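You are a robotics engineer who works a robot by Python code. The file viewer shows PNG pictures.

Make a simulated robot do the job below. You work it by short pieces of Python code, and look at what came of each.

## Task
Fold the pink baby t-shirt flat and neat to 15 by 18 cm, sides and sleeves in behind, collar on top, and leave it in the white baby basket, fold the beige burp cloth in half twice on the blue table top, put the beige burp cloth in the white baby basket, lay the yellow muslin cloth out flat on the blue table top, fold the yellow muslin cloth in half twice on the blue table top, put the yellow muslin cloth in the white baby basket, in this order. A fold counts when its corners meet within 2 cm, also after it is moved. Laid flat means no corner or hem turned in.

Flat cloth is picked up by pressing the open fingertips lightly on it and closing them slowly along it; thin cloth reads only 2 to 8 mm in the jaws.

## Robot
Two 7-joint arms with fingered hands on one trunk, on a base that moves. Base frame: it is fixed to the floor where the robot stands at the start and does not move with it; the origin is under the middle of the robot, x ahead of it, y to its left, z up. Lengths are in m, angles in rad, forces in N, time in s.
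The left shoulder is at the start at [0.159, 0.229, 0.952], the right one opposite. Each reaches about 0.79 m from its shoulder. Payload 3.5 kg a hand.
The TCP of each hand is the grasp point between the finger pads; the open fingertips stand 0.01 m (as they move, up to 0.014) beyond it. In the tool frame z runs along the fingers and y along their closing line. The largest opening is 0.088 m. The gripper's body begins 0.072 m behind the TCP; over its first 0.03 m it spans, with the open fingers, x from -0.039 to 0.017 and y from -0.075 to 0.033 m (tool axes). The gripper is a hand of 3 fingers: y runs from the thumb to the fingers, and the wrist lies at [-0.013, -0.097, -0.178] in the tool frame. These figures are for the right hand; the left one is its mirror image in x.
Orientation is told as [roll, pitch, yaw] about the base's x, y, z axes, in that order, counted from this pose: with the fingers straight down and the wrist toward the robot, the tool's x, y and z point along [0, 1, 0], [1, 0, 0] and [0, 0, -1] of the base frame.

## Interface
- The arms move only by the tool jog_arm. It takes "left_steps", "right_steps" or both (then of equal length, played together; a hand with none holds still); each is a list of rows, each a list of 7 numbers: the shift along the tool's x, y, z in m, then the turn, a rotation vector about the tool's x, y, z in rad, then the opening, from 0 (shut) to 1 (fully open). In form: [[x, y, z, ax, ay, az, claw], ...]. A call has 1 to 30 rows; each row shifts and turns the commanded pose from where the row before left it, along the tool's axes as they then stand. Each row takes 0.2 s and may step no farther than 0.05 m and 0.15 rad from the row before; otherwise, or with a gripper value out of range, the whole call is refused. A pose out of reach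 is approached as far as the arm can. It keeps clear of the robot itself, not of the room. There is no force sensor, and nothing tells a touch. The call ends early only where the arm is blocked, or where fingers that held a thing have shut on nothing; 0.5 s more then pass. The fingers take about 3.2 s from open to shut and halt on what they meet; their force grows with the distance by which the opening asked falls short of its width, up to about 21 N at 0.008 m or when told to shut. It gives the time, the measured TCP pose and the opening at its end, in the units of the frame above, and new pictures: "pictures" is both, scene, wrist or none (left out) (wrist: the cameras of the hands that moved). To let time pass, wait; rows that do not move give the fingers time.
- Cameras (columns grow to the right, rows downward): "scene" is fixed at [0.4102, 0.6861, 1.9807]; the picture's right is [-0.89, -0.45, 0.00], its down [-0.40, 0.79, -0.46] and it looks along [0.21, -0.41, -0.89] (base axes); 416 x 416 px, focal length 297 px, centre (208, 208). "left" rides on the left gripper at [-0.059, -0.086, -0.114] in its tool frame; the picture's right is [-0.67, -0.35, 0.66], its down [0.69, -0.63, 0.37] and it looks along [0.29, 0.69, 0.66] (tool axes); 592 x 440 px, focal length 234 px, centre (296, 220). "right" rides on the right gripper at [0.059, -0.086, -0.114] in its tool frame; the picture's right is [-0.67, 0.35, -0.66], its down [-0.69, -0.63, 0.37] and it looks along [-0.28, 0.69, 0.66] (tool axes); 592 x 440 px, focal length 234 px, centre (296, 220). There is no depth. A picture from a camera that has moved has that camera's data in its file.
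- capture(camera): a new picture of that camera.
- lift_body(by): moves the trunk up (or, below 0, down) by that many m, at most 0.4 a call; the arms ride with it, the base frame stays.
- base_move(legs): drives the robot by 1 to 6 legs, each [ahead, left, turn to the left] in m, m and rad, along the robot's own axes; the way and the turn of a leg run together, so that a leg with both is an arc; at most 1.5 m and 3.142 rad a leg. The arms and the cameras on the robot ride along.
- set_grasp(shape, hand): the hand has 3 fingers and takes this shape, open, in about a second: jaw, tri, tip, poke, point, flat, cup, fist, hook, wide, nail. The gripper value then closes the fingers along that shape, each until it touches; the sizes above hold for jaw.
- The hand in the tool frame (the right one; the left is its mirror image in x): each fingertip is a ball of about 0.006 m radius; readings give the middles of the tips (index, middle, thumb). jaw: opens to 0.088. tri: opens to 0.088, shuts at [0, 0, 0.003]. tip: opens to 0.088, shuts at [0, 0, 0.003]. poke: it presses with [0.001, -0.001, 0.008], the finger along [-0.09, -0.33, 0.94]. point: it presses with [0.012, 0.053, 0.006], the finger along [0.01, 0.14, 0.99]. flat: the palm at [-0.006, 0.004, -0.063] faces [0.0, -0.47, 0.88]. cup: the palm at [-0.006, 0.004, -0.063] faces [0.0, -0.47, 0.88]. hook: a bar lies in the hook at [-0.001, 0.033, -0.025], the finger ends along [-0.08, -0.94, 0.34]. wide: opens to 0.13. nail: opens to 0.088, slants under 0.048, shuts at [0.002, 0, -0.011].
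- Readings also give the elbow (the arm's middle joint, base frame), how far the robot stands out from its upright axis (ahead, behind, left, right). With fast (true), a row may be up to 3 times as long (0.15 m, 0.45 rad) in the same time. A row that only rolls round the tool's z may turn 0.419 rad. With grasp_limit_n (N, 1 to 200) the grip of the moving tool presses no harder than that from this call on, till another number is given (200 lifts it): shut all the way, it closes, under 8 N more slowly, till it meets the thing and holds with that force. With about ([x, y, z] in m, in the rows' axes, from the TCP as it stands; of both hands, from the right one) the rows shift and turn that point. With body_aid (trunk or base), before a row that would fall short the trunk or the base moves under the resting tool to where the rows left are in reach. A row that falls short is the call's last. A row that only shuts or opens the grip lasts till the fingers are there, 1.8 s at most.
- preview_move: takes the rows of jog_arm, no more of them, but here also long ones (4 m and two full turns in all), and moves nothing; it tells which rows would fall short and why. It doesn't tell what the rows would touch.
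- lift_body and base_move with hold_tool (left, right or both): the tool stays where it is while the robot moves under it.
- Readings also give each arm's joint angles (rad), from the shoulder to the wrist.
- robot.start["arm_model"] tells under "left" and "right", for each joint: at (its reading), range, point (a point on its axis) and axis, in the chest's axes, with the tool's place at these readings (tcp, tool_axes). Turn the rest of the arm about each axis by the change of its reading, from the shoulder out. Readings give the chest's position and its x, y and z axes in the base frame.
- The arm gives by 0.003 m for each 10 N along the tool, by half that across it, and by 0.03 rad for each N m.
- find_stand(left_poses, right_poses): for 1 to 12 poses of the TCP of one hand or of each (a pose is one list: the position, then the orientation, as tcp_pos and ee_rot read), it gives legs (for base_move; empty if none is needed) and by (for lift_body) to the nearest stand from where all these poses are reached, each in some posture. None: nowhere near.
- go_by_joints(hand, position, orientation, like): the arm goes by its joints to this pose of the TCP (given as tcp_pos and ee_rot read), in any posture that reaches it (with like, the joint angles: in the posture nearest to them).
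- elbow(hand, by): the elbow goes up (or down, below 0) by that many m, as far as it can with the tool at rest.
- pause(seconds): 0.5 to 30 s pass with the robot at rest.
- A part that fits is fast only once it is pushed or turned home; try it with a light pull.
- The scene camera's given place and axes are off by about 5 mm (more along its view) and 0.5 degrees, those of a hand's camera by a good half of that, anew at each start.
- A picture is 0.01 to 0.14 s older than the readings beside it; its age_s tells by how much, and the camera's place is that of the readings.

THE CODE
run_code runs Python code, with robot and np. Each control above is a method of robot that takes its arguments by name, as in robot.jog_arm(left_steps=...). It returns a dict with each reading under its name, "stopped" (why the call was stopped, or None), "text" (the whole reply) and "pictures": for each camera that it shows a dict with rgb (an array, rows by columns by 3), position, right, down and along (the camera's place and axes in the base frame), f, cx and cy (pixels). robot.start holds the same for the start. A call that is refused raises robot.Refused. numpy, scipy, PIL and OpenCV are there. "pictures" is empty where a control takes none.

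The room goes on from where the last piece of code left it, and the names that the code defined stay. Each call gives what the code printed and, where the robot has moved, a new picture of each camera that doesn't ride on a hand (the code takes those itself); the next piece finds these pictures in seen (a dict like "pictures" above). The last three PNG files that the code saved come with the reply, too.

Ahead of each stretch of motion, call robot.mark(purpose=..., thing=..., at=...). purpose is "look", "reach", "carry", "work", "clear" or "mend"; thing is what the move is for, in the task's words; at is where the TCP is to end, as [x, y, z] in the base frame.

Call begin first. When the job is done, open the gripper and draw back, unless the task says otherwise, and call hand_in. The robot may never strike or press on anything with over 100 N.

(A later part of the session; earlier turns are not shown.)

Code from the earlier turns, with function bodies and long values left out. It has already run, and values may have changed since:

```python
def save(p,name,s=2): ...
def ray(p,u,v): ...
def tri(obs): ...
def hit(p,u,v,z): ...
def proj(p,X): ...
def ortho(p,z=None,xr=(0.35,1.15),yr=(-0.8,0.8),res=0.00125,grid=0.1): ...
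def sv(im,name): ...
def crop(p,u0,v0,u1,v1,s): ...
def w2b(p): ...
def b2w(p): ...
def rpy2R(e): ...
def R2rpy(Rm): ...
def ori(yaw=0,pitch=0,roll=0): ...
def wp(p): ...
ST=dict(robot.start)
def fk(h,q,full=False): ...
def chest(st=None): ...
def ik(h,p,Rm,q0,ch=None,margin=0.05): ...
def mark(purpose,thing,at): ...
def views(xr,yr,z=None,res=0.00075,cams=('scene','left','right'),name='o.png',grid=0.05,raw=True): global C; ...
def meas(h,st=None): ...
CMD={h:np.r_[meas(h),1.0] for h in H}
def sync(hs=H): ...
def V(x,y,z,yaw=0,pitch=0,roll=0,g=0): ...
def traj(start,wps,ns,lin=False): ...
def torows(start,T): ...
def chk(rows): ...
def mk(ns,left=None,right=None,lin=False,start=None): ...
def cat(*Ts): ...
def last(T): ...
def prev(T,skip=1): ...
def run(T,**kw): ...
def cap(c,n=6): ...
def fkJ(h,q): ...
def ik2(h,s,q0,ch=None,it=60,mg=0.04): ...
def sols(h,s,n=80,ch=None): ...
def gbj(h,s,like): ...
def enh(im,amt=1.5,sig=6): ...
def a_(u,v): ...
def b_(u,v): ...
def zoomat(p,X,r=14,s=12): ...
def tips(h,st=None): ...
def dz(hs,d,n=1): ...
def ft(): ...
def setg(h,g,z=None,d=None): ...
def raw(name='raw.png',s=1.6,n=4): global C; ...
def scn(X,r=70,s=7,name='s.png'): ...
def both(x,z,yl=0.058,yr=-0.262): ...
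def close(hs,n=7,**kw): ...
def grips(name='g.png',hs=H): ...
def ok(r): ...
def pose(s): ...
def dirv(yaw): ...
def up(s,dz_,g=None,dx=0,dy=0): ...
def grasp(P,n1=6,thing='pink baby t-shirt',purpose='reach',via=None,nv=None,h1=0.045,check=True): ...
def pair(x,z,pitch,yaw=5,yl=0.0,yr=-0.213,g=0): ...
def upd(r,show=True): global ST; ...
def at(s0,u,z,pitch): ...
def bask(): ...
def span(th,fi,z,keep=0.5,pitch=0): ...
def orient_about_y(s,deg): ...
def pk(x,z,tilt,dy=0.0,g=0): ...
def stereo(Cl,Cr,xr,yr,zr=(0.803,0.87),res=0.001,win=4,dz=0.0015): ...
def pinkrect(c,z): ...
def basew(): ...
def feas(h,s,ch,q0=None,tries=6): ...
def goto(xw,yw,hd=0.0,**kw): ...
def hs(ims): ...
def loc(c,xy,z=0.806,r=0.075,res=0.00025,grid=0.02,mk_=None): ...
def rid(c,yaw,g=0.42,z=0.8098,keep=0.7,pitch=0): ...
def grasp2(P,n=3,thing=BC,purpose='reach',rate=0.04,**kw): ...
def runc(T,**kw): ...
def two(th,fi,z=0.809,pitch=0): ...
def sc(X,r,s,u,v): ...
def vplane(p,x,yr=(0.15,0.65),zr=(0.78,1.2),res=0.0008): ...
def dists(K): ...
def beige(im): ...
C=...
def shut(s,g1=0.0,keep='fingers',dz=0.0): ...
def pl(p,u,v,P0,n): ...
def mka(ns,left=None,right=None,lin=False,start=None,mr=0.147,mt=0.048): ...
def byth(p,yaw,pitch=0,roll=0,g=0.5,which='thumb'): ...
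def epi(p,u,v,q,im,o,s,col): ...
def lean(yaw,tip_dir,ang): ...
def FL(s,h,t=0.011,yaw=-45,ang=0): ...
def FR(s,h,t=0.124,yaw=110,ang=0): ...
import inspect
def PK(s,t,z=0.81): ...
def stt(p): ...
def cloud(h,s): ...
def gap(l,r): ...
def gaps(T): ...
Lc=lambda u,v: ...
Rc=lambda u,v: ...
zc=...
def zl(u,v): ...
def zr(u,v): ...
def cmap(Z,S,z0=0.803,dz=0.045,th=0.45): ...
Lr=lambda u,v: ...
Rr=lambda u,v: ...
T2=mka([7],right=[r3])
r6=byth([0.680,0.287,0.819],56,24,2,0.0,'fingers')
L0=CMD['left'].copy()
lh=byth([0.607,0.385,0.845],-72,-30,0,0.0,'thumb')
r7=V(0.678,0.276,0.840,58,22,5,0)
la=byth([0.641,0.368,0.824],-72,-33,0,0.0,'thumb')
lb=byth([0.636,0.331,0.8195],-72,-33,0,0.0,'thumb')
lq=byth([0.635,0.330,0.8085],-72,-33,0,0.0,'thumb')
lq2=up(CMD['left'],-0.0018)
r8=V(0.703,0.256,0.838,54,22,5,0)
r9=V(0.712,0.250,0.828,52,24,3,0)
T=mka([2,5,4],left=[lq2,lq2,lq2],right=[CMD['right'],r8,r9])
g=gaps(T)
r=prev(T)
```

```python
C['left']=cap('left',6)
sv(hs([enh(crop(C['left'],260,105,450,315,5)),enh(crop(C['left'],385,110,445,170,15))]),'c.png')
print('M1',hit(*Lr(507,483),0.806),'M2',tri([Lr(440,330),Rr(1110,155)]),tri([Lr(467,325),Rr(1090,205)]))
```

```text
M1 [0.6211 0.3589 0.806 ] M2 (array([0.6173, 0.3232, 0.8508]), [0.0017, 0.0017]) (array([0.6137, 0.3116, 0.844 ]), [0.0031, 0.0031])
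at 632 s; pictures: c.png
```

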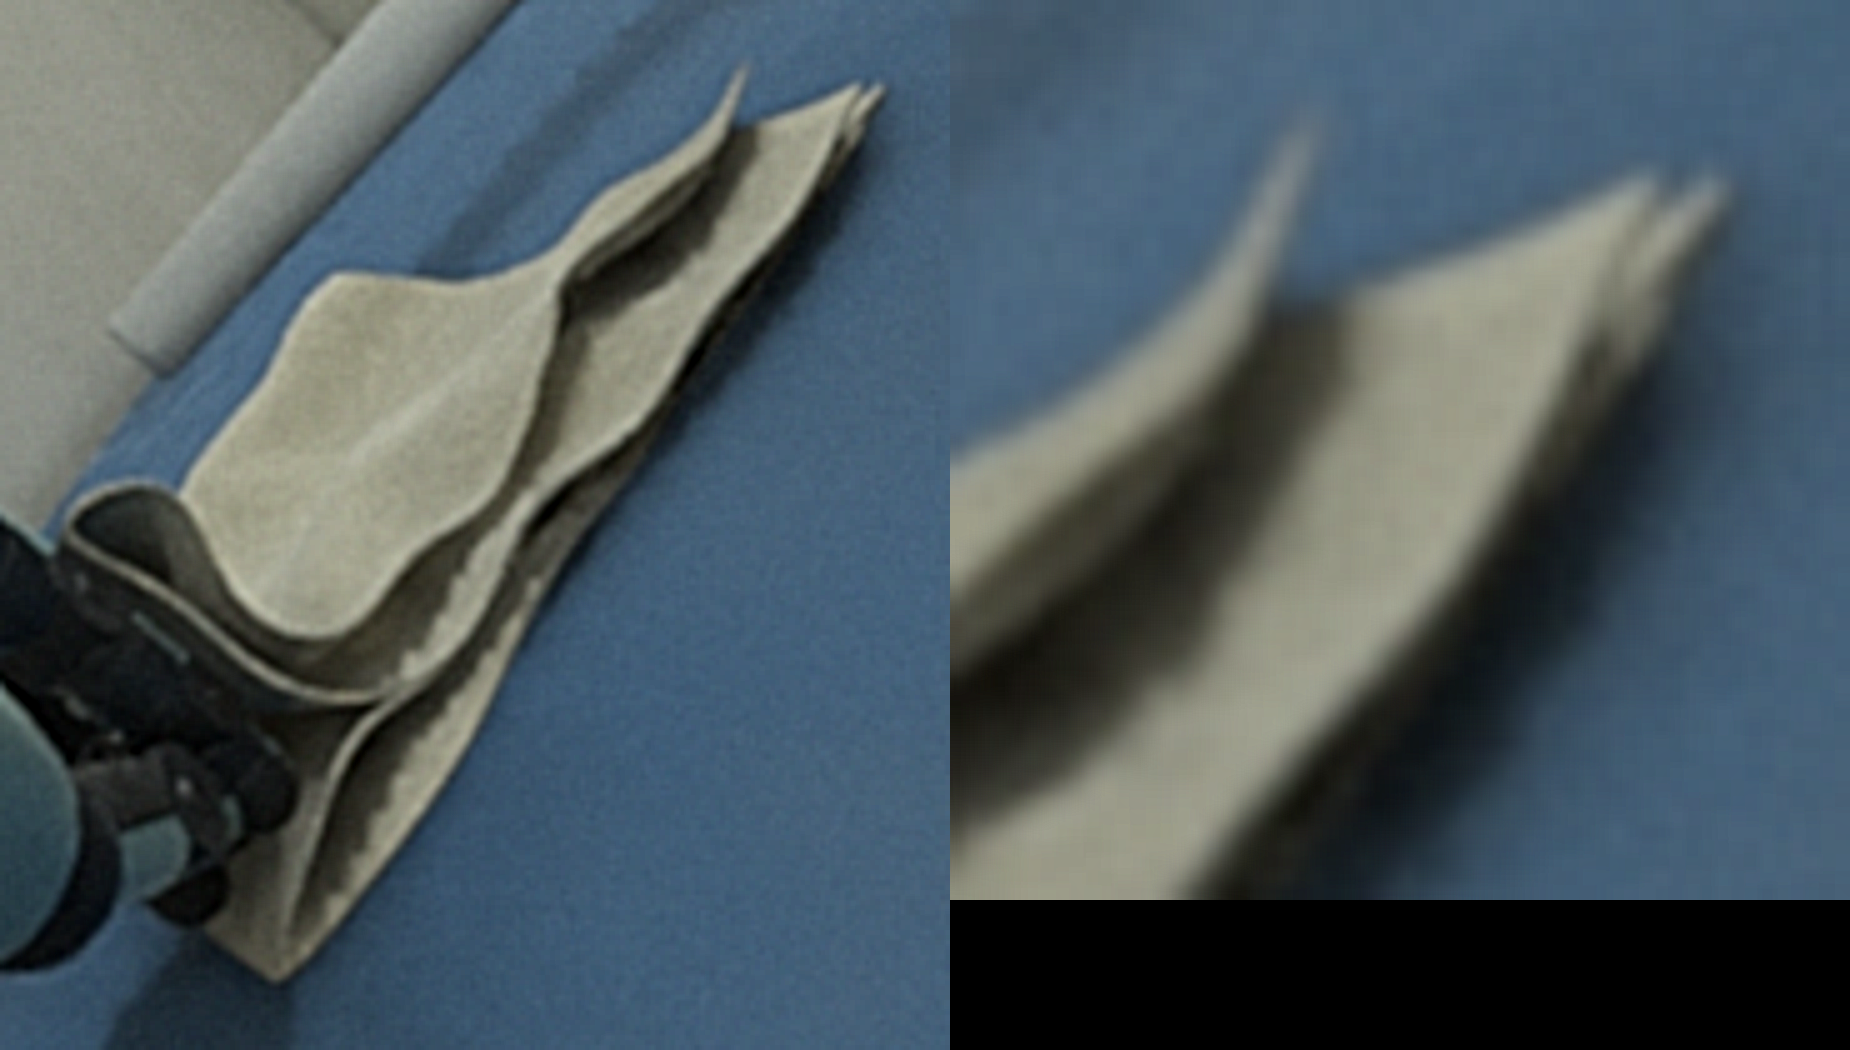

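```python
r10=V(0.708,0.260,0.822,52,26,2,0)
L0=CMD['left'].copy()
lw1=up(L0,0.011,dx=0.0,dy=0.004,g=0.05);lw2=V(0.632,0.385,0.838,-70,-28,0,0.3);lw3=V(0.60,0.39,0.868,-62,-15,0,0.35)
T=mka([4,2,4,3],left=[L0,lw1,lw2,lw3],right=[r10,r10,r10,r10]);g=gaps(T);r=prev(T)
if ok(r) and g>0.012:
    mark('work','beige burp cloth',r10[:3]);runc(T);ft();raw(n=3)
    sv(hs([loc(c,(0.63,0.26),z=0.808,r=0.14,res=0.0005,grid=0.02) for c in ('scene','left','right')]),'o.png')
```

```text
min gap 0.057 at row 3
left n 13 max step (np.float64(0.02), np.float64(0.12))
right n 13 max step (np.float64(0.004), np.float64(0.013))
every row is in reach
left fingertips at the last pose, as now bent (base frame): [[0.545, 0.455, 0.865], [0.556, 0.466, 0.865], [0.551, 0.458, 0.868]]
right fingertips at the last pose, as now bent (base frame): [[0.667, 0.348, 0.817], [0.679, 0.342, 0.817], [0.666, 0.338, 0.822]]
t=637.3 stopped: None
  left [0.6008 0.3897 0.8678] [ -0.2 -15.  -61.9] w 0.0294 elb [0.511 0.779 1.136] q [1.965, 1.131, -1.778, 2.321, 0.766, -0.545, 1.335]
  right [0.7091 0.2602 0.8208] [ 2.2 25.8 51.9] w 0.0 elb [0.537 0.017 0.985] q [1.408, 0.787, -0.923, 1.571, 1.936, -1.866, 0.709]
   err left [ 0.8 -0.3 -0.2  0.1 -0.  -0.2]
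   err right [ 1.1  0.2 -1.2 -0.1 -0.2  0.2]
   left [-0.0049  0.0208  0.0031  0.0093  0.0209  0.0031  0.0008 -0.0222  0.0032] tipz [0.8702 0.8702 0.859 ]
   right [ 0.0055  0.0019  0.0034 -0.0082  0.0028  0.0044  0.0011 -0.0079  0.004 ] tipz [0.8171 0.8153 0.8207]
at 637 s; pictures: scene, raw.png, o.png
```

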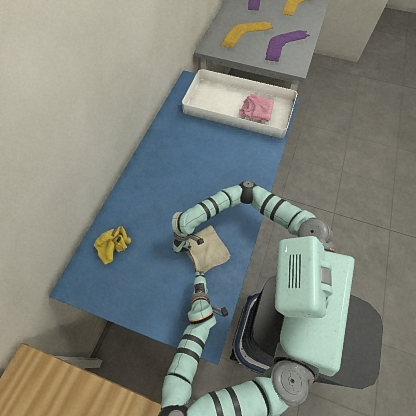

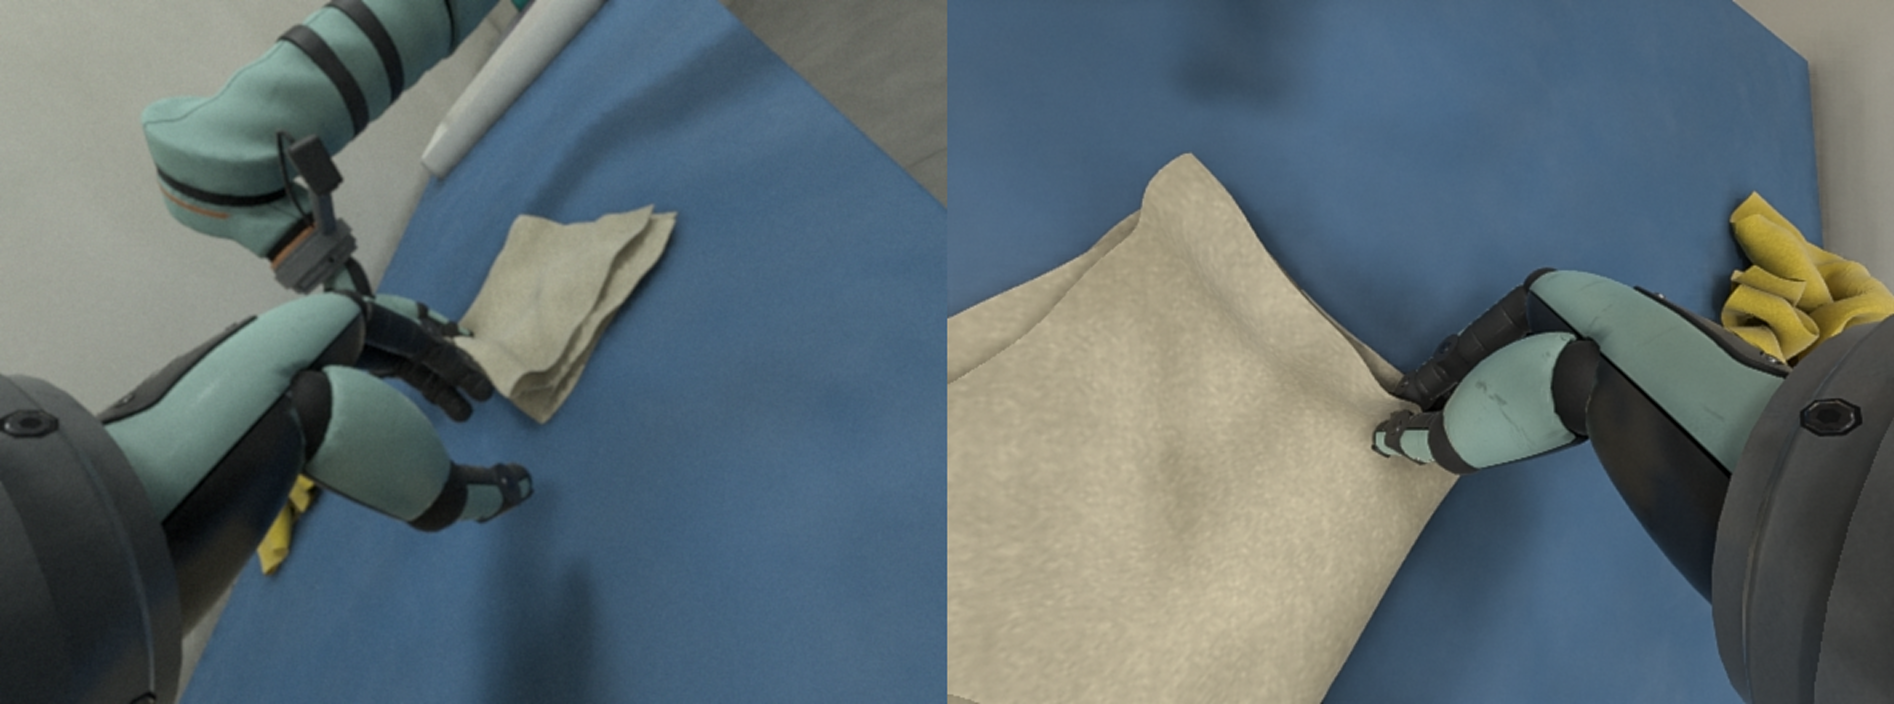

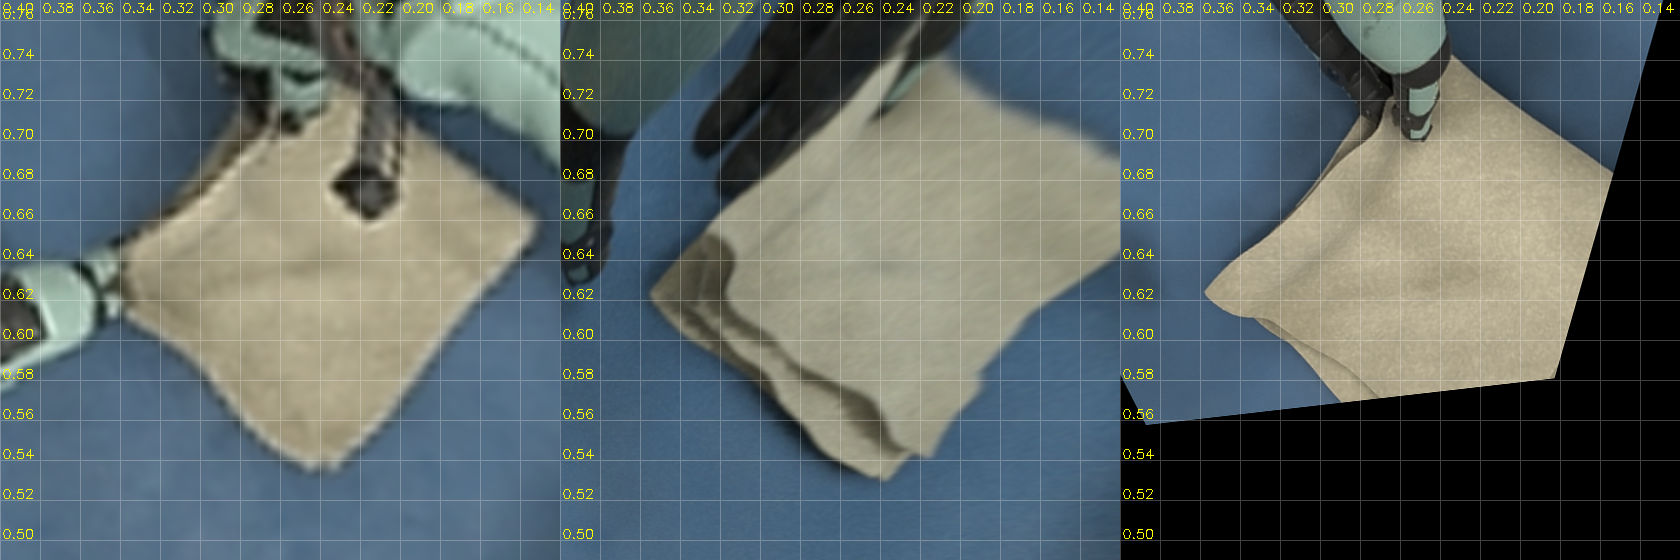

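```python
lm=byth([0.629,0.331,0.8105],-62,3,0,0.3,'fingers')
R0=CMD['right'].copy()
ro=byth([0.714,0.266,0.8185],52,26,2,0.25,'fingers');ro2=byth([0.730,0.286,0.832],52,18,0,0.4,'fingers')
rp=two([0.690,0.196],[0.728,0.243],z=0.8125)
T=mka([3,3,3,3,3,3,3,1],left=[up(lm,0.04,dx=-0.003,dy=-0.004),lm,lm,lm,lm,lm,lm,lm],right=[R0,R0,ro,ro2,V(0.728,0.255,0.858,52,6,0,0.5),up(rp,0.028),rp,rp]);g=gaps(T)
lb_=byth([0.560,0.238,0.8105],-55,3,0,0.3,'fingers')
T2=mka([2,4,3,1],left=[up(lm,0.03),up(lb_,0.032,dx=0.005),lb_,lb_],right=[rp]*4,start=last(T));g2=gaps(T2);r=prev(cat(T,T2))
if ok(r) and g>0.012:
    mark('work','beige burp cloth',lm[:3]);runc(T);ft();raw(n=3)
    sv(hs([loc(c,(0.64,0.25),z=0.808,r=0.14,res=0.0005,grid=0.02) for c in ('scene','left','right')]),'o.png')
```

```text
Traceback (most recent call last):
  File "code258", line 3, in <module>
    ro=byth([0.714,0.266,0.8185],52,26,2,0.25,'fingers');ro2=byth([0.730,0.286,0.832],52,18,0,0.4,'fingers')
  File "code202", line 3, in byth
    Rm=ori(yaw,pitch,roll);o=np.array([0,(-1 if which=='thumb' else 1)*(0.006+0.044*g),0.0025])
  File "code5", line 11, in ori
    def ori(yaw=0,pitch=0,roll=0): return rpy2R(np.radians([roll,pitch,yaw]))   # in work frame, degrees
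                                          ~~~~~^^^^^^^^^^^^^^^^^^^^^^^^^^^^^^
  File "code5", line 9, in rpy2R
    def rpy2R(e): return Rot.from_euler('xyz',e).as_matrix()@R0
                         ~~~~~~~~~~~~~~~~~~~~~~~~~~~~~~~~~~~^~~
ValueError: matmul: Input operand 1 has a mismatch in its core dimension 0, with gufunc signature (n?,k),(k,m?)->(n?,m?) (size 7 is different from 3)
at 637 s; pictures: none, as the robot has not moved
```

```python
R0=np.array([[0,1,0],[1,0,0],[0,0,-1.]]).T
print((meas('right')-CMD['right'][:6]).round(3))
rs=CMD['right'].copy()
ro=byth([0.714,0.266,0.8185],52,26,2,0.25,'fingers');ro2=byth([0.730,0.286,0.832],52,18,0,0.4,'fingers')
rp=two([0.690,0.196],[0.728,0.243],z=0.8125)
T=mka([3,3,3,3,3,3,3,1],left=[up(lm,0.04,dx=-0.003,dy=-0.004),lm,lm,lm,lm,lm,lm,lm],right=[rs,rs,ro,ro2,V(0.728,0.255,0.858,52,6,0,0.5),up(rp,0.028),rp,rp]);g=gaps(T)
lb_=byth([0.560,0.238,0.8105],-55,3,0,0.3,'fingers')
T2=mka([2,4,3,1],left=[up(lm,0.03),up(lb_,0.032,dx=0.005),lb_,lb_],right=[rp]*4,start=last(T));g2=gaps(T2);r=prev(cat(T,T2))
if ok(r) and g>0.012:
    mark('work','beige burp cloth',lm[:3]);runc(T);ft();raw(n=3)
    sv(hs([loc(c,(0.64,0.25),z=0.808,r=0.14,res=0.0005,grid=0.02) for c in ('scene','left','right')]),'o.png')
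```

```text
[ 0.001  0.    -0.001 -0.15  -0.217  0.177]
min gap 0.027 at row 3
min gap 0.020 at row 5
left n 33 max step (np.float64(0.039), np.float64(0.108))
right n 33 max step (np.float64(0.019), np.float64(0.078))
every row is in reach
left fingertips at the last pose, as now bent (base frame): [[0.524, 0.3, 0.809], [0.535, 0.309, 0.809], [0.499, 0.335, 0.811]]
right fingertips at the last pose, as now bent (base frame): [[0.674, 0.309, 0.808], [0.686, 0.303, 0.808], [0.673, 0.299, 0.808]]
t=643.1 stopped: None
  left [0.6203 0.347  0.8134] [  0.1   2.9 -62.2] w 0.026 elb [0.548 0.651 1.18 ] q [2.224, 0.709, -2.053, 1.993, 1.236, -0.45, 1.131]
  right [0.7097 0.2189 0.8131] [ 0.1 -0.1 51. ] w 0.0479 elb [ 0.457 -0.062  0.926] q [0.979, 0.962, -0.565, 1.874, 1.62, -1.414, 0.393]
   err left [ 0.2 -0.8 -0.6 -0.2 -0.1  0.1]
   err right [ 0.7 -0.6  0.6  0.  -0.1  0.1]
   left [-0.0054  0.0192  0.0032  0.0092  0.0185  0.0027  0.0003 -0.0206  0.0037] tipz [0.8092 0.8098 0.8108]
   right [ 0.0054  0.0297  0.003  -0.0095  0.03    0.0045  0.0002 -0.0316  0.0035] tipz [0.8102 0.8086 0.8095]
at 643 s; pictures: scene, raw.png, o.png
```

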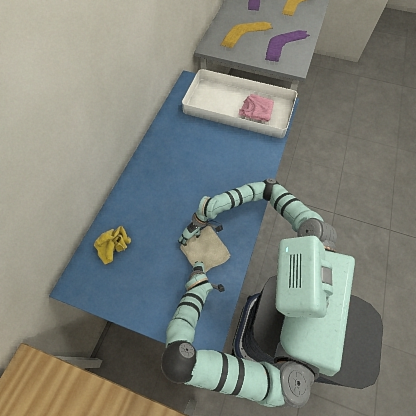

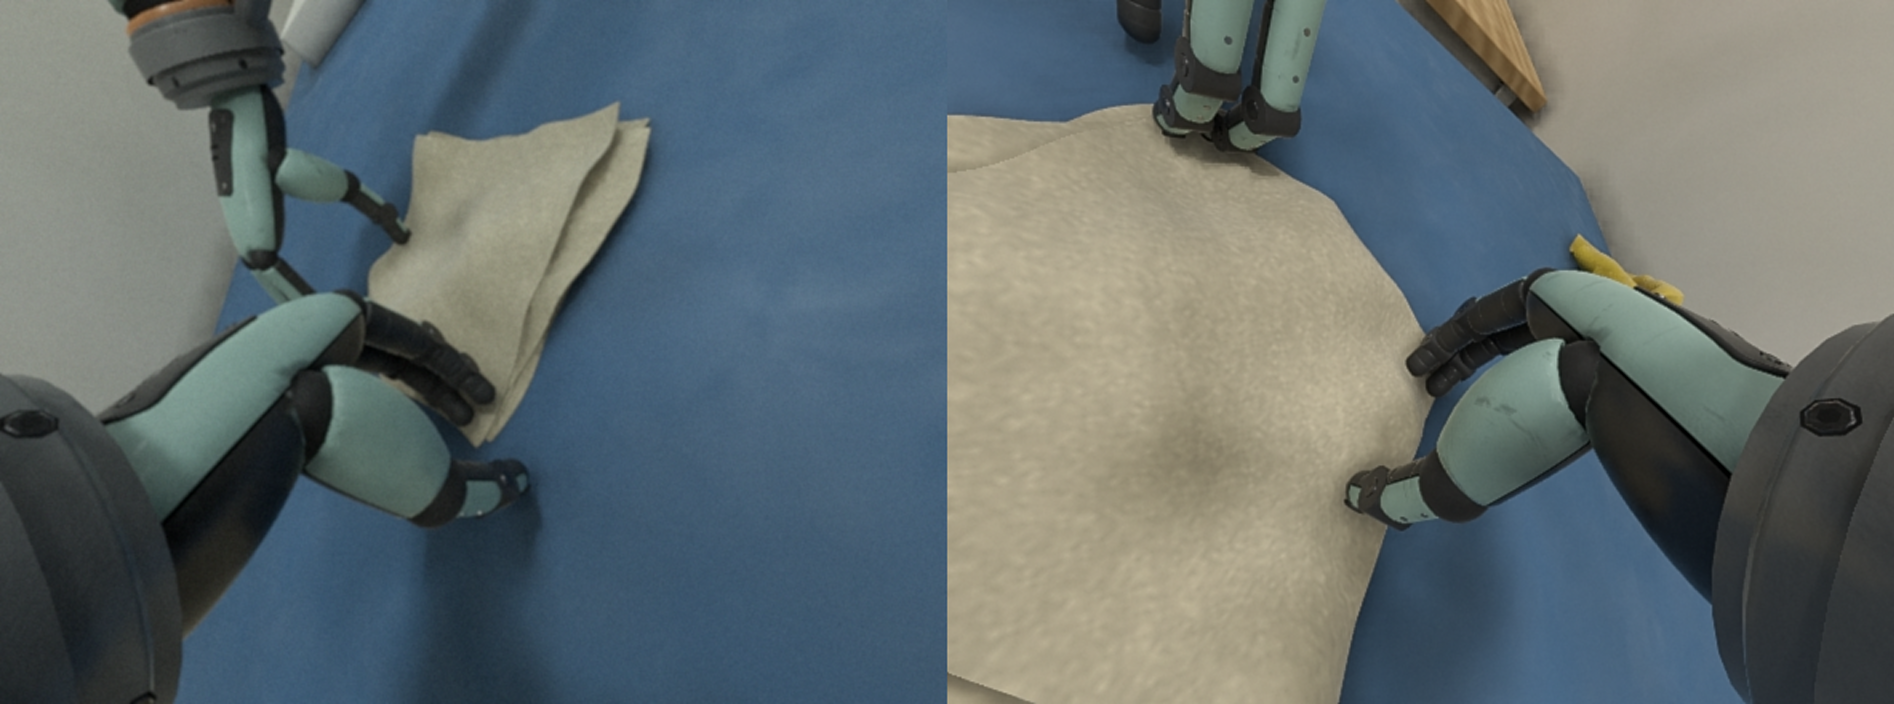

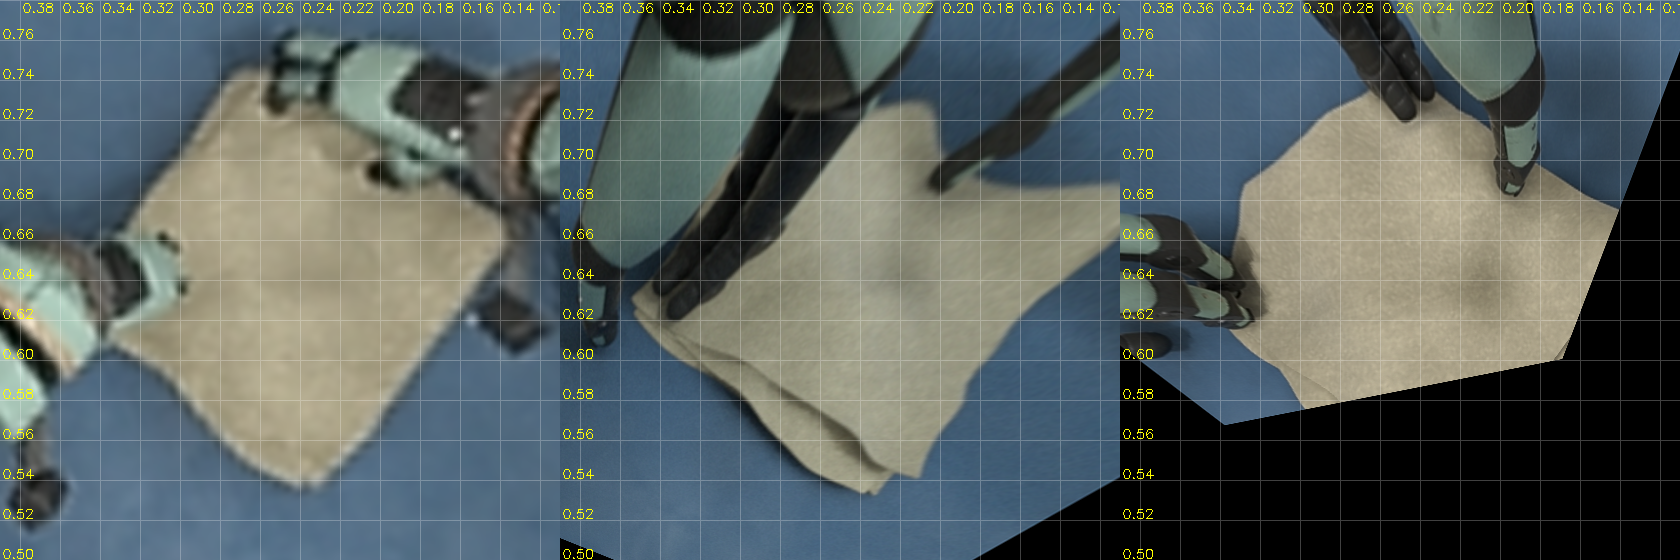

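```python
lb_=byth([0.560,0.234,0.8100],-55,3,0,0.3,'fingers')
lend=V(0.545,0.272,0.868,-55,0,0,0.35);rend=V(0.70,0.20,0.868,70,0,0,0.55)
T2=mka([2,4,3,2,2,3],left=[up(lm,0.03),up(lb_,0.034,dx=0.006),lb_,lb_,up(lb_,0.02),lend],right=[rp]*4+[up(rp,0.02),rend]);g2=gaps(T2);r=prev(T2)
if ok(r) and g2>0.012:
    mark('work','beige burp cloth',lb_[:3]);runc(T2);robot.pause(seconds=0.8);raw(n=6)
    sv(hs([loc(c,(0.64,0.25),z=0.808,r=0.14,res=0.0005,grid=0.02) for c in ('scene','left','right')]),'o.png')
    sv(hs([zc('left',[0.54,0.235,0.81]),zc('right',[0.54,0.235,0.81])]),'c.png')
```

```text
min gap 0.016 at row 5
left n 17 max step (np.float64(0.04), np.float64(0.042))
right n 17 max step (np.float64(0.014), np.float64(0.114))
every row is in reach
left fingertips at the last pose, as now bent (base frame): [[0.517, 0.319, 0.864], [0.528, 0.328, 0.864], [0.495, 0.351, 0.864]]
right fingertips at the last pose, as now bent (base frame): [[0.673, 0.315, 0.865], [0.687, 0.312, 0.864], [0.664, 0.254, 0.865]]
t=647.6 stopped: None
  left [0.5456 0.2714 0.8668] [ -0.1   0.2 -55.2] w 0.0292 elb [0.53  0.586 1.22 ] q [2.393, 0.541, -1.881, 2.122, 1.211, -0.742, 1.728]
  right [0.701  0.1999 0.8677] [ 0.2 -0.2 69.7] w 0.0485 elb [ 0.466 -0.069  0.956] q [1.068, 1.023, -0.49, 1.794, 2.03, -1.587, 0.065]
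   err left [ 0.6 -0.6 -1.2 -0.2  0.2 -0.1]
   err right [ 1.  -0.1 -0.3 -0.3 -0.2  0.2]
at 648 s; pictures: scene, raw.png, o.png, c.png
```

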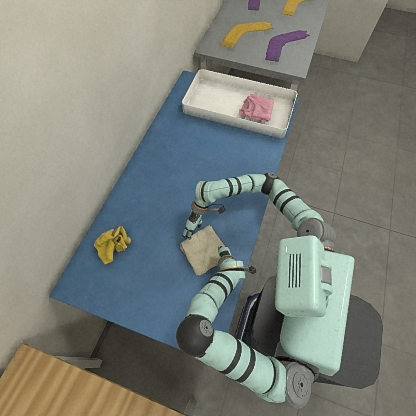

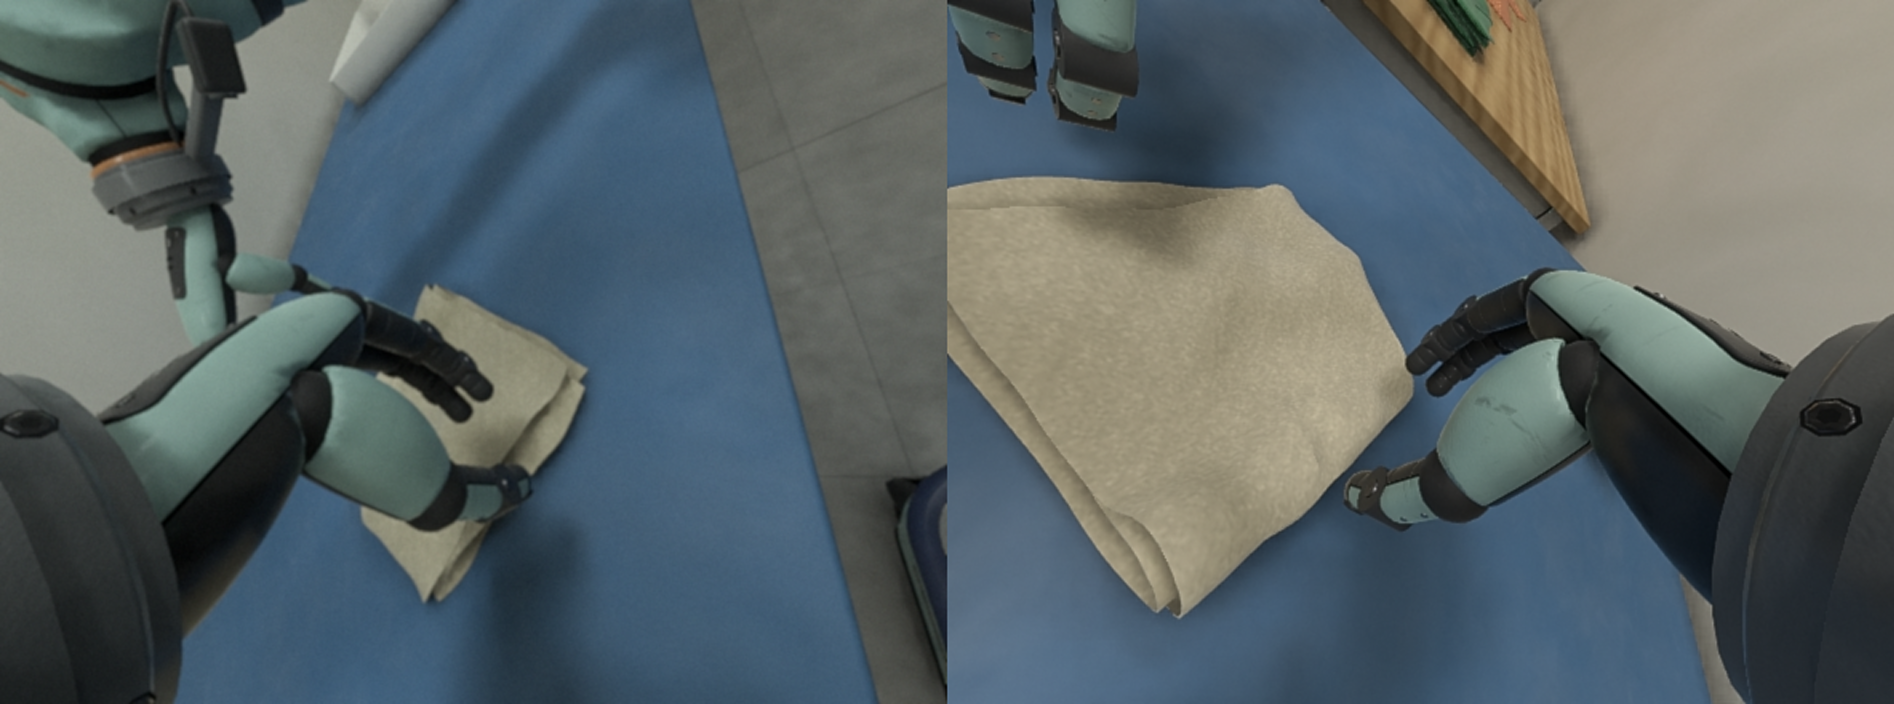

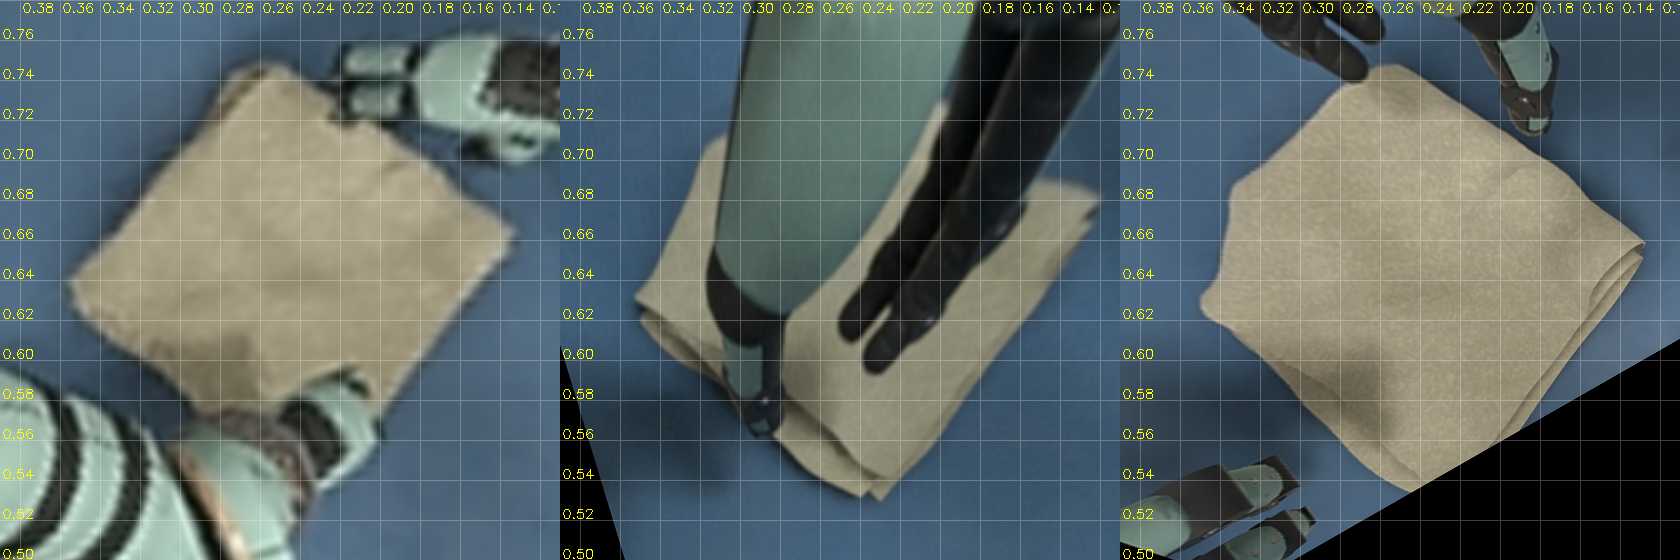

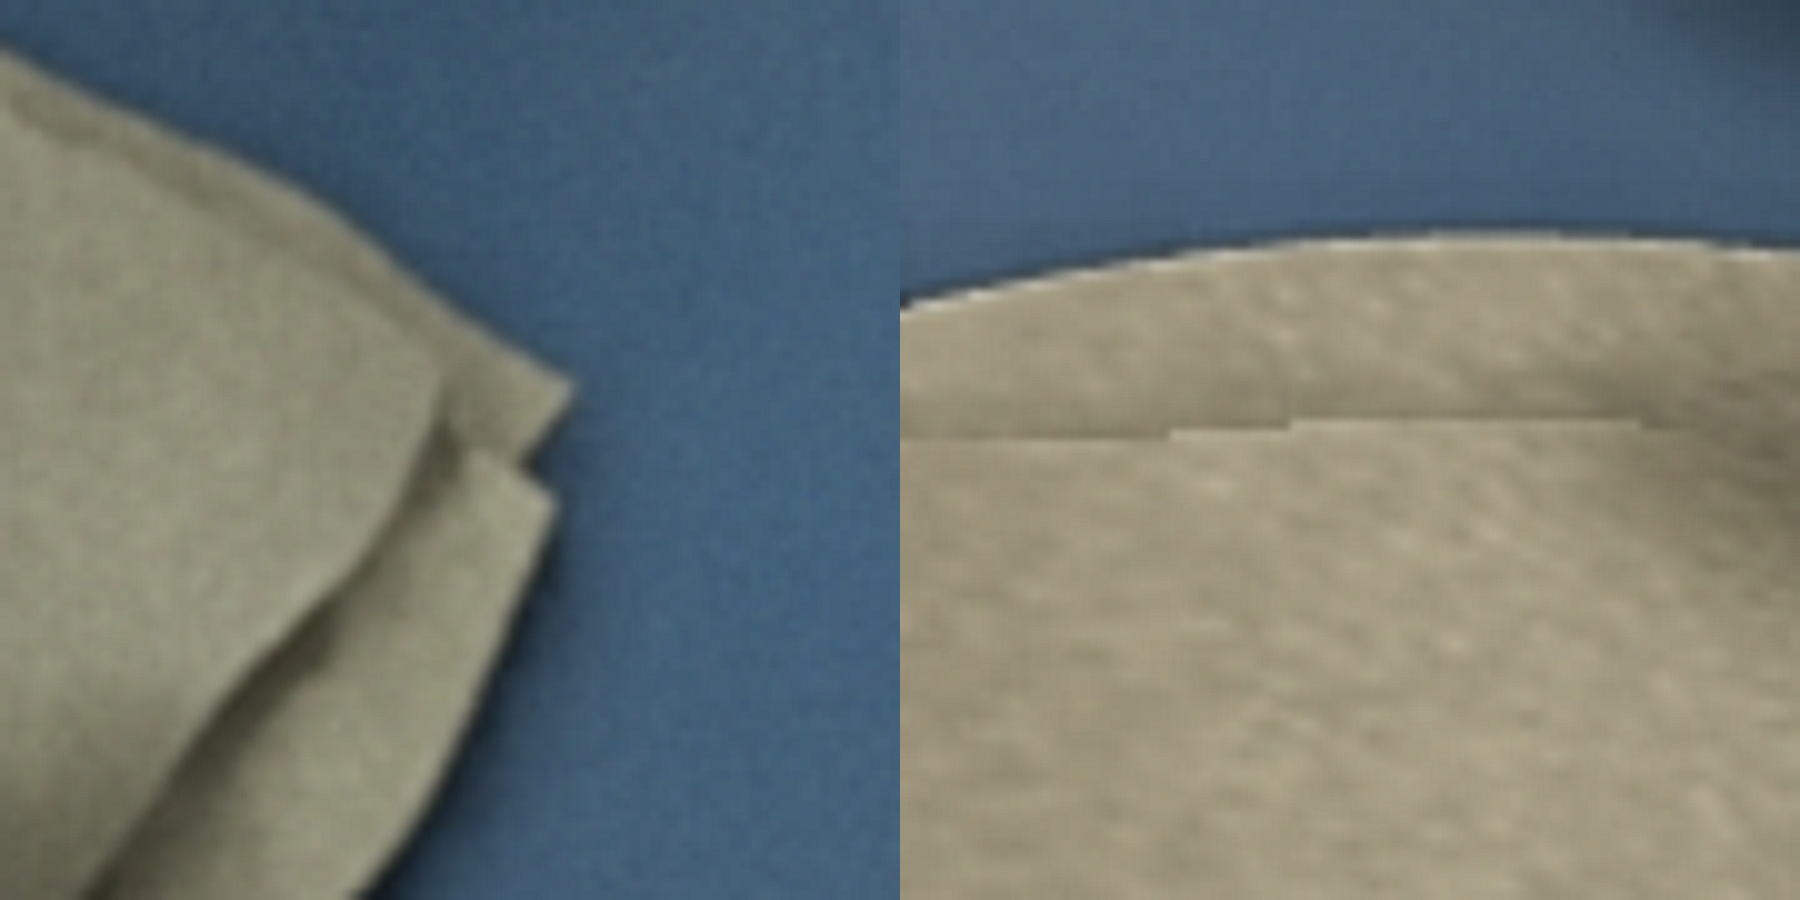

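```python
K=dict(A=hit(*zl(578,385),0.804),D=hit(*zl(555,497),0.808),B=hit(*zl(440,378),0.813));K['C']=K['A']+[0.006,0.001,0.002];dists(K)
M2,e=tri([Lr(424,600),Rr(1280,186)]);M1=hit(*Lr(438,600),0.808);print(M2,e,M1,np.linalg.norm(M2-M1))
print('N',hit(*Rr(1180,618),0.812),hit(*Rr(1158,612),0.81),'tip',hit(*Rr(1413,390),0.812))
print(ST.keys())
```

```text
{'A': array([0.5311, 0.2279, 0.804 ]), 'D': array([0.5316, 0.2393, 0.808 ]), 'B': array([0.5394, 0.229 , 0.813 ]), 'C': array([0.5371, 0.2289, 0.806 ])}
{'AD': (np.float64(1.21), np.float64(1.14)), 'AB': (np.float64(1.23), np.float64(0.83)), 'AC': (np.float64(0.64), np.float64(0.61)), 'DB': (np.float64(1.39), np.float64(1.3)), 'DC': (np.float64(1.2), np.float64(1.18)), 'BC': (np.float64(0.74), np.float64(0.23))}
[0.6263 0.3494 0.8101] [0.0027, 0.0027] [0.6207 0.3498 0.808 ] 0.005994473522744847
N [0.658 0.128 0.812] [0.6511 0.1291 0.81  ] tip [0.7448 0.2523 0.812 ]
dict_keys(['stopped', 'text', 'clock', 'left_tcp_pos', 'left_ee_rot', 'left_grip_width', 'left_shape', 'left_fingertips', 'left_joint angles', 'left_elbow', 'right_tcp_pos', 'right_ee_rot', 'right_grip_width', 'right_shape', 'right_fingertips', 'right_joint angles', 'right_elbow', "left joints allow a turn about the tool's z of", "right joints allow a turn about the tool's z of", 'trunk travel left (down, up)', 'robot x, y, heading', 'stands out', 'chest position', 'chest axes', 'pictures'])
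at 648 s; pictures: none, as the robot has not moved
```

```python
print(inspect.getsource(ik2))
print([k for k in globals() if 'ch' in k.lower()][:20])
print(ST['chest position'],ST['chest axes'],ST['trunk travel left (down, up)'],ST['stands out'],basew())
```

```text
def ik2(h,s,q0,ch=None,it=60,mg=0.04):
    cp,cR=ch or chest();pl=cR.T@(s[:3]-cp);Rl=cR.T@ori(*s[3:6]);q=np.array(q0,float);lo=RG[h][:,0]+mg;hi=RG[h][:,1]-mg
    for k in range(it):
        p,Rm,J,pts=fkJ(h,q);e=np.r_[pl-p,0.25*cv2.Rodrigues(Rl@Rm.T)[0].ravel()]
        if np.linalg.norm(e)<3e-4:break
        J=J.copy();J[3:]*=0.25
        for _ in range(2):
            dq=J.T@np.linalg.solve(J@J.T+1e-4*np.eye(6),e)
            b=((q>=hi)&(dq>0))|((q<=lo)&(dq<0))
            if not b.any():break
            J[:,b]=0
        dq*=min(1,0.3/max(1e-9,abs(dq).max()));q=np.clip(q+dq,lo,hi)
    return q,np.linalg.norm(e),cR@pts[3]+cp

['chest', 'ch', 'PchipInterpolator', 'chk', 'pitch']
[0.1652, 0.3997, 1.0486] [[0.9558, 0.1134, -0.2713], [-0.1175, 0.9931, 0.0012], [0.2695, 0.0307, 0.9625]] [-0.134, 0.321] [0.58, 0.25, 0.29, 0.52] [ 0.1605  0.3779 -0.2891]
at 648 s; pictures: none, as the robot has not moved
```

```python
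cp,cR=chest();b0=basew()
def chb(bx,by,dz=0): return (cp+np.array([bx-b0[0],by-b0[1],dz]),cR)
def pair(x,z,pitch,yc,half=0.059,roll=18,g=0): return dict(left=V(x,yc+half,z,0,pitch,-roll,g),right=V(x,yc-half,z,0,pitch,roll,g))
def fz(P,bx,by,dz=0):
    out=[]
    for h in P:
        f=feas(h,P[h],chb(bx,by,dz));out.append('no' if f is None else 'el z%.2f y%.2f'%(f[1][2],f[1][1]))
    return out
for pt in (-45,-55,-65):
    for bx in (-0.04,-0.08,-0.12,-0.16): print(pt,bx,fz(pair(0.447,0.805,pt,0.23),bx,0.23))
for x,z,pt in [(0.55,1.1,-20),(0.6,1.1,-20),(0.65,1.1,-20)]: print('carry',x,fz(pair(x,z,pt,0.0),0,0))
for by in (-0.597,-0.52):
  for x,z,pt in [(0.965,1.08,-25),(0.965,0.96,-25),(0.9,0.88,-28),(0.85,0.825,-30)]: print('lay',by,x,z,fz(pair(x,z,pt,-0.597),0.165,by))
C['scene']=cap('scene');sv(ortho(C['scene'],z=0.803,xr=(-0.2,1.2),yr=(-1.5,0.0),res=0.0015,grid=0.1),'o.png')
```

```text
-45 -0.04 ['el z0.99 y0.59', 'el z0.74 y-0.03']
-45 -0.08 ['el z1.00 y0.60', 'el z0.74 y-0.02']
-45 -0.12 ['el z1.01 y0.60', 'el z0.74 y-0.02']
-45 -0.16 ['el z1.01 y0.59', 'el z0.75 y-0.01']
-55 -0.04 ['el z0.96 y0.59', 'el z0.74 y0.02']
-55 -0.08 ['el z0.97 y0.60', 'el z0.74 y0.02']
-55 -0.12 ['el z0.98 y0.59', 'el z0.74 y0.02']
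-55 -0.16 ['el z0.98 y0.59', 'el z0.74 y0.03']
-65 -0.04 ['el z0.94 y0.59', 'el z0.75 y0.03']
-65 -0.08 ['el z0.95 y0.59', 'el z0.74 y0.03']
-65 -0.12 ['el z0.95 y0.59', 'el z0.74 y0.03']
-65 -0.16 ['el z0.96 y0.58', 'el z0.74 y0.03']
carry 0.55 ['el z1.27 y0.38', 'el z1.10 y-0.38']
carry 0.6 ['el z1.27 y0.36', 'el z1.08 y-0.37']
carry 0.65 ['el z1.26 y0.34', 'el z1.07 y-0.34']
lay -0.597 0.965 1.08 ['el z1.19 y-0.34', 'el z1.07 y-0.85']
lay -0.597 0.965 0.96 ['el z1.14 y-0.33', 'el z0.98 y-0.86']
lay -0.597 0.9 0.88 ['el z1.09 y-0.27', 'el z0.88 y-0.88']
lay -0.597 0.85 0.825 ['el z1.05 y-0.25', 'el z0.82 y-0.88']
lay -0.52 0.965 1.08 ['el z1.17 y-0.33', 'el z1.06 y-0.82']
lay -0.52 0.965 0.96 ['el z1.12 y-0.31', 'el z0.98 y-0.83']
lay -0.52 0.9 0.88 ['el z1.08 y-0.26', 'el z0.88 y-0.86']
lay -0.52 0.85 0.825 ['el z1.05 y-0.24', 'el z0.82 y-0.85']
at 648 s; pictures: o.png
```

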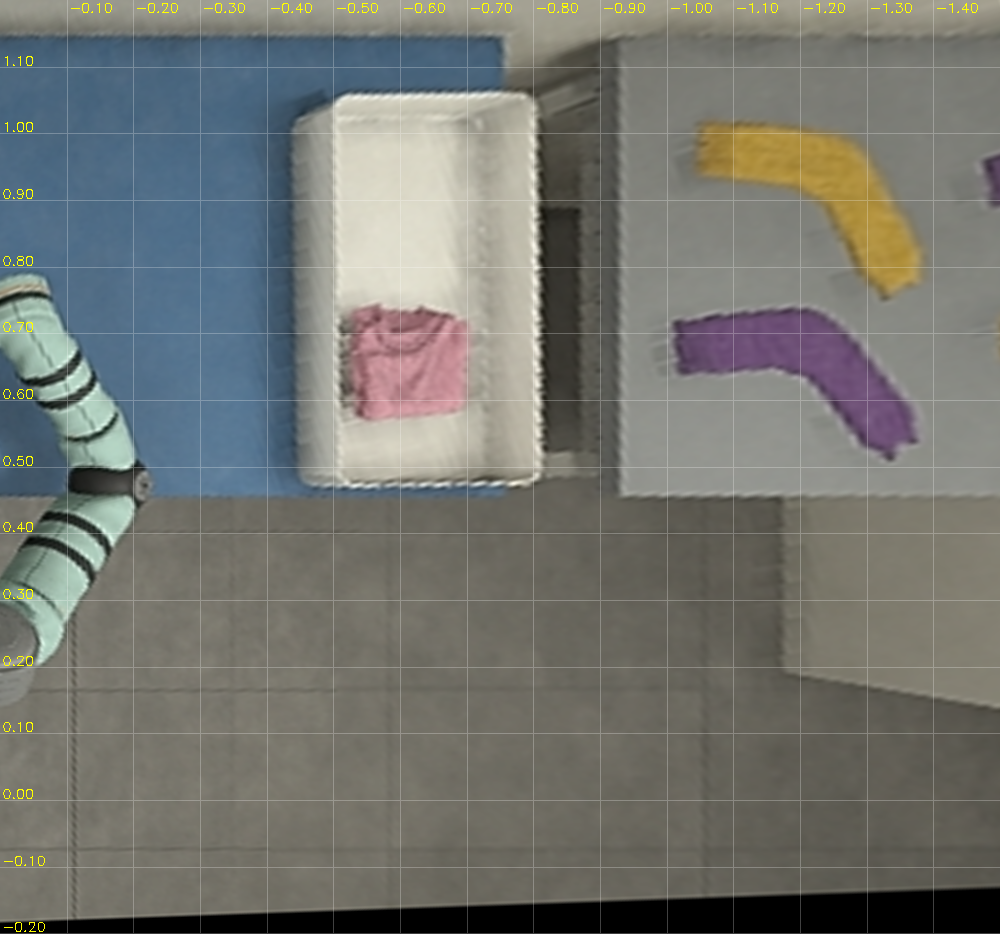

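```python
ra=V(0.657,0.2305,0.8122,53.5,0,0,0.85);rb=V(0.522,0.23,0.8122,90,0,0,0.85)
l1=V(0.565,0.40,0.89,-42,-8,-4,0.45);l2=V(0.63,0.455,0.90,-15,-25,-10,0.5)
T=mka([4,3,1],right=[up(ra,0.035,dx=0.012,dy=-0.008),ra,ra],left=[l1,l2,l2])
T2=mka([10,1],right=[rb,rb],left=[l2,l2],start=last(T));g=gaps(cat(T,T2));r=prev(cat(T,T2))
if ok(r) and g>0.015:
    mark('reach','beige burp cloth',ra[:3]);runc(T);mark('carry','beige burp cloth',rb[:3]);runc(T2);ft();raw(n=4)
    sv(hs([loc(c,(0.52,0.23),z=0.805,r=0.14,res=0.0005,grid=0.02) for c in ('scene','left','right')]),'o.png')
```

```text
min gap 0.099 at row 0
left n 21 max step (np.float64(0.044), np.float64(0.142))
right n 21 max step (np.float64(0.02), np.float64(0.099))
left hand would fall short: row 7 (row 7: joint 3, 4 at its end (1 is at the shoulder); short by 0.013 m and 0.087 rad; another posture of the arm reaches the last pose; with body_aid the robot looks for a place from which the rows are in reach)
left fingertips at the last pose, as now bent (base frame): [[0.589, 0.52, 0.906], [0.592, 0.534, 0.904], [0.552, 0.53, 0.887]]
right fingertips at the last pose, as now bent (base frame): [[0.482, 0.322, 0.809], [0.496, 0.323, 0.809], [0.494, 0.262, 0.809]]
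at 648 s; pictures: scene
```

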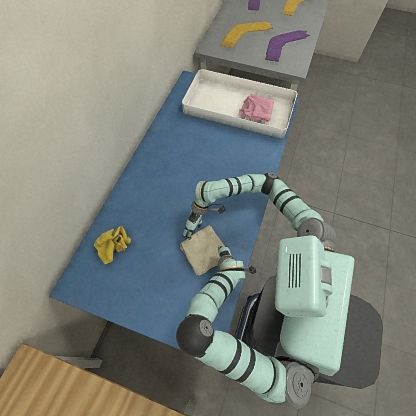

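```python
l1=V(0.585,0.385,0.885,-48,-5,-4,0.45);l2=V(0.70,0.44,0.89,-22,-22,-10,0.5)
T=mka([4,3,1],right=[up(ra,0.035,dx=0.012,dy=-0.008),ra,ra],left=[l1,V(0.66,0.425,0.89,-33,-14,-7,0.5),V(0.68,0.435,0.89,-28,-18,-8,0.5)])
T2=mka([10,1],right=[rb,rb],left=[l2,l2],start=last(T));g=gaps(cat(T,T2));r=prev(cat(T,T2))
if ok(r) and g>0.015:
    mark('reach','beige burp cloth',ra[:3]);runc(T);mark('carry','beige burp cloth',rb[:3]);runc(T2);ft();raw(n=4)
    sv(hs([loc(c,(0.52,0.23),z=0.805,r=0.14,res=0.0005,grid=0.02) for c in ('scene','left','right')]),'o.png')
```

```text
min gap 0.096 at row 1
left n 19 max step (np.float64(0.04), np.float64(0.112))
right n 19 max step (np.float64(0.02), np.float64(0.099))
every row is in reach
left fingertips at the last pose, as now bent (base frame): [[0.66, 0.511, 0.895], [0.664, 0.524, 0.893], [0.623, 0.526, 0.878]]
right fingertips at the last pose, as now bent (base frame): [[0.482, 0.322, 0.809], [0.496, 0.323, 0.809], [0.494, 0.262, 0.809]]
t=650.6 stopped: None
  left [0.6811 0.4348 0.8891] [ -8.  -18.  -28.1] w 0.0433 elb [0.5   0.789 1.149] q [2.016, 1.187, -1.822, 2.257, 0.696, -0.82, 1.944]
  right [0.6579 0.2308 0.8125] [-0.1  0.  53.5] w 0.0745 elb [ 0.439 -0.077  0.926] q [0.911, 1.023, -0.569, 2.08, 1.59, -1.412, 0.499]
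   err left [ 1.1 -0.2 -0.9 -0.1  0.  -0. ]
   err right [ 0.9  0.3  0.3 -0.   0.  -0.1]
t=653.1 stopped: None
  left [0.7013 0.4394 0.8891] [ -9.9 -21.9 -22.1] w 0.0433 elb [0.503 0.791 1.134] q [1.946, 1.178, -1.78, 2.236, 0.6, -0.911, 2.089]
  right [0.523  0.2308 0.8123] [-0.1 -0.2 89.7] w 0.0748 elb [ 0.392 -0.111  0.933] q [0.731, 1.152, -0.489, 2.368, 1.958, -1.433, -0.016]
   err left [ 1.3 -0.6 -0.9 -0.1  0.1  0.1]
   err right [ 1.   0.8  0.1 -0.3 -0.2 -0.1]
   left [-0.0045  0.0274  0.0031  0.0082  0.0283  0.003  -0.0005 -0.0298  0.0026] tipz [0.8972 0.8956 0.8757]
   right [ 0.0051  0.0429  0.0032 -0.0091  0.0424  0.0041  0.0002 -0.0444  0.0033] tipz [0.8093 0.8084 0.8088]
at 653 s; pictures: scene, raw.png, o.png
```

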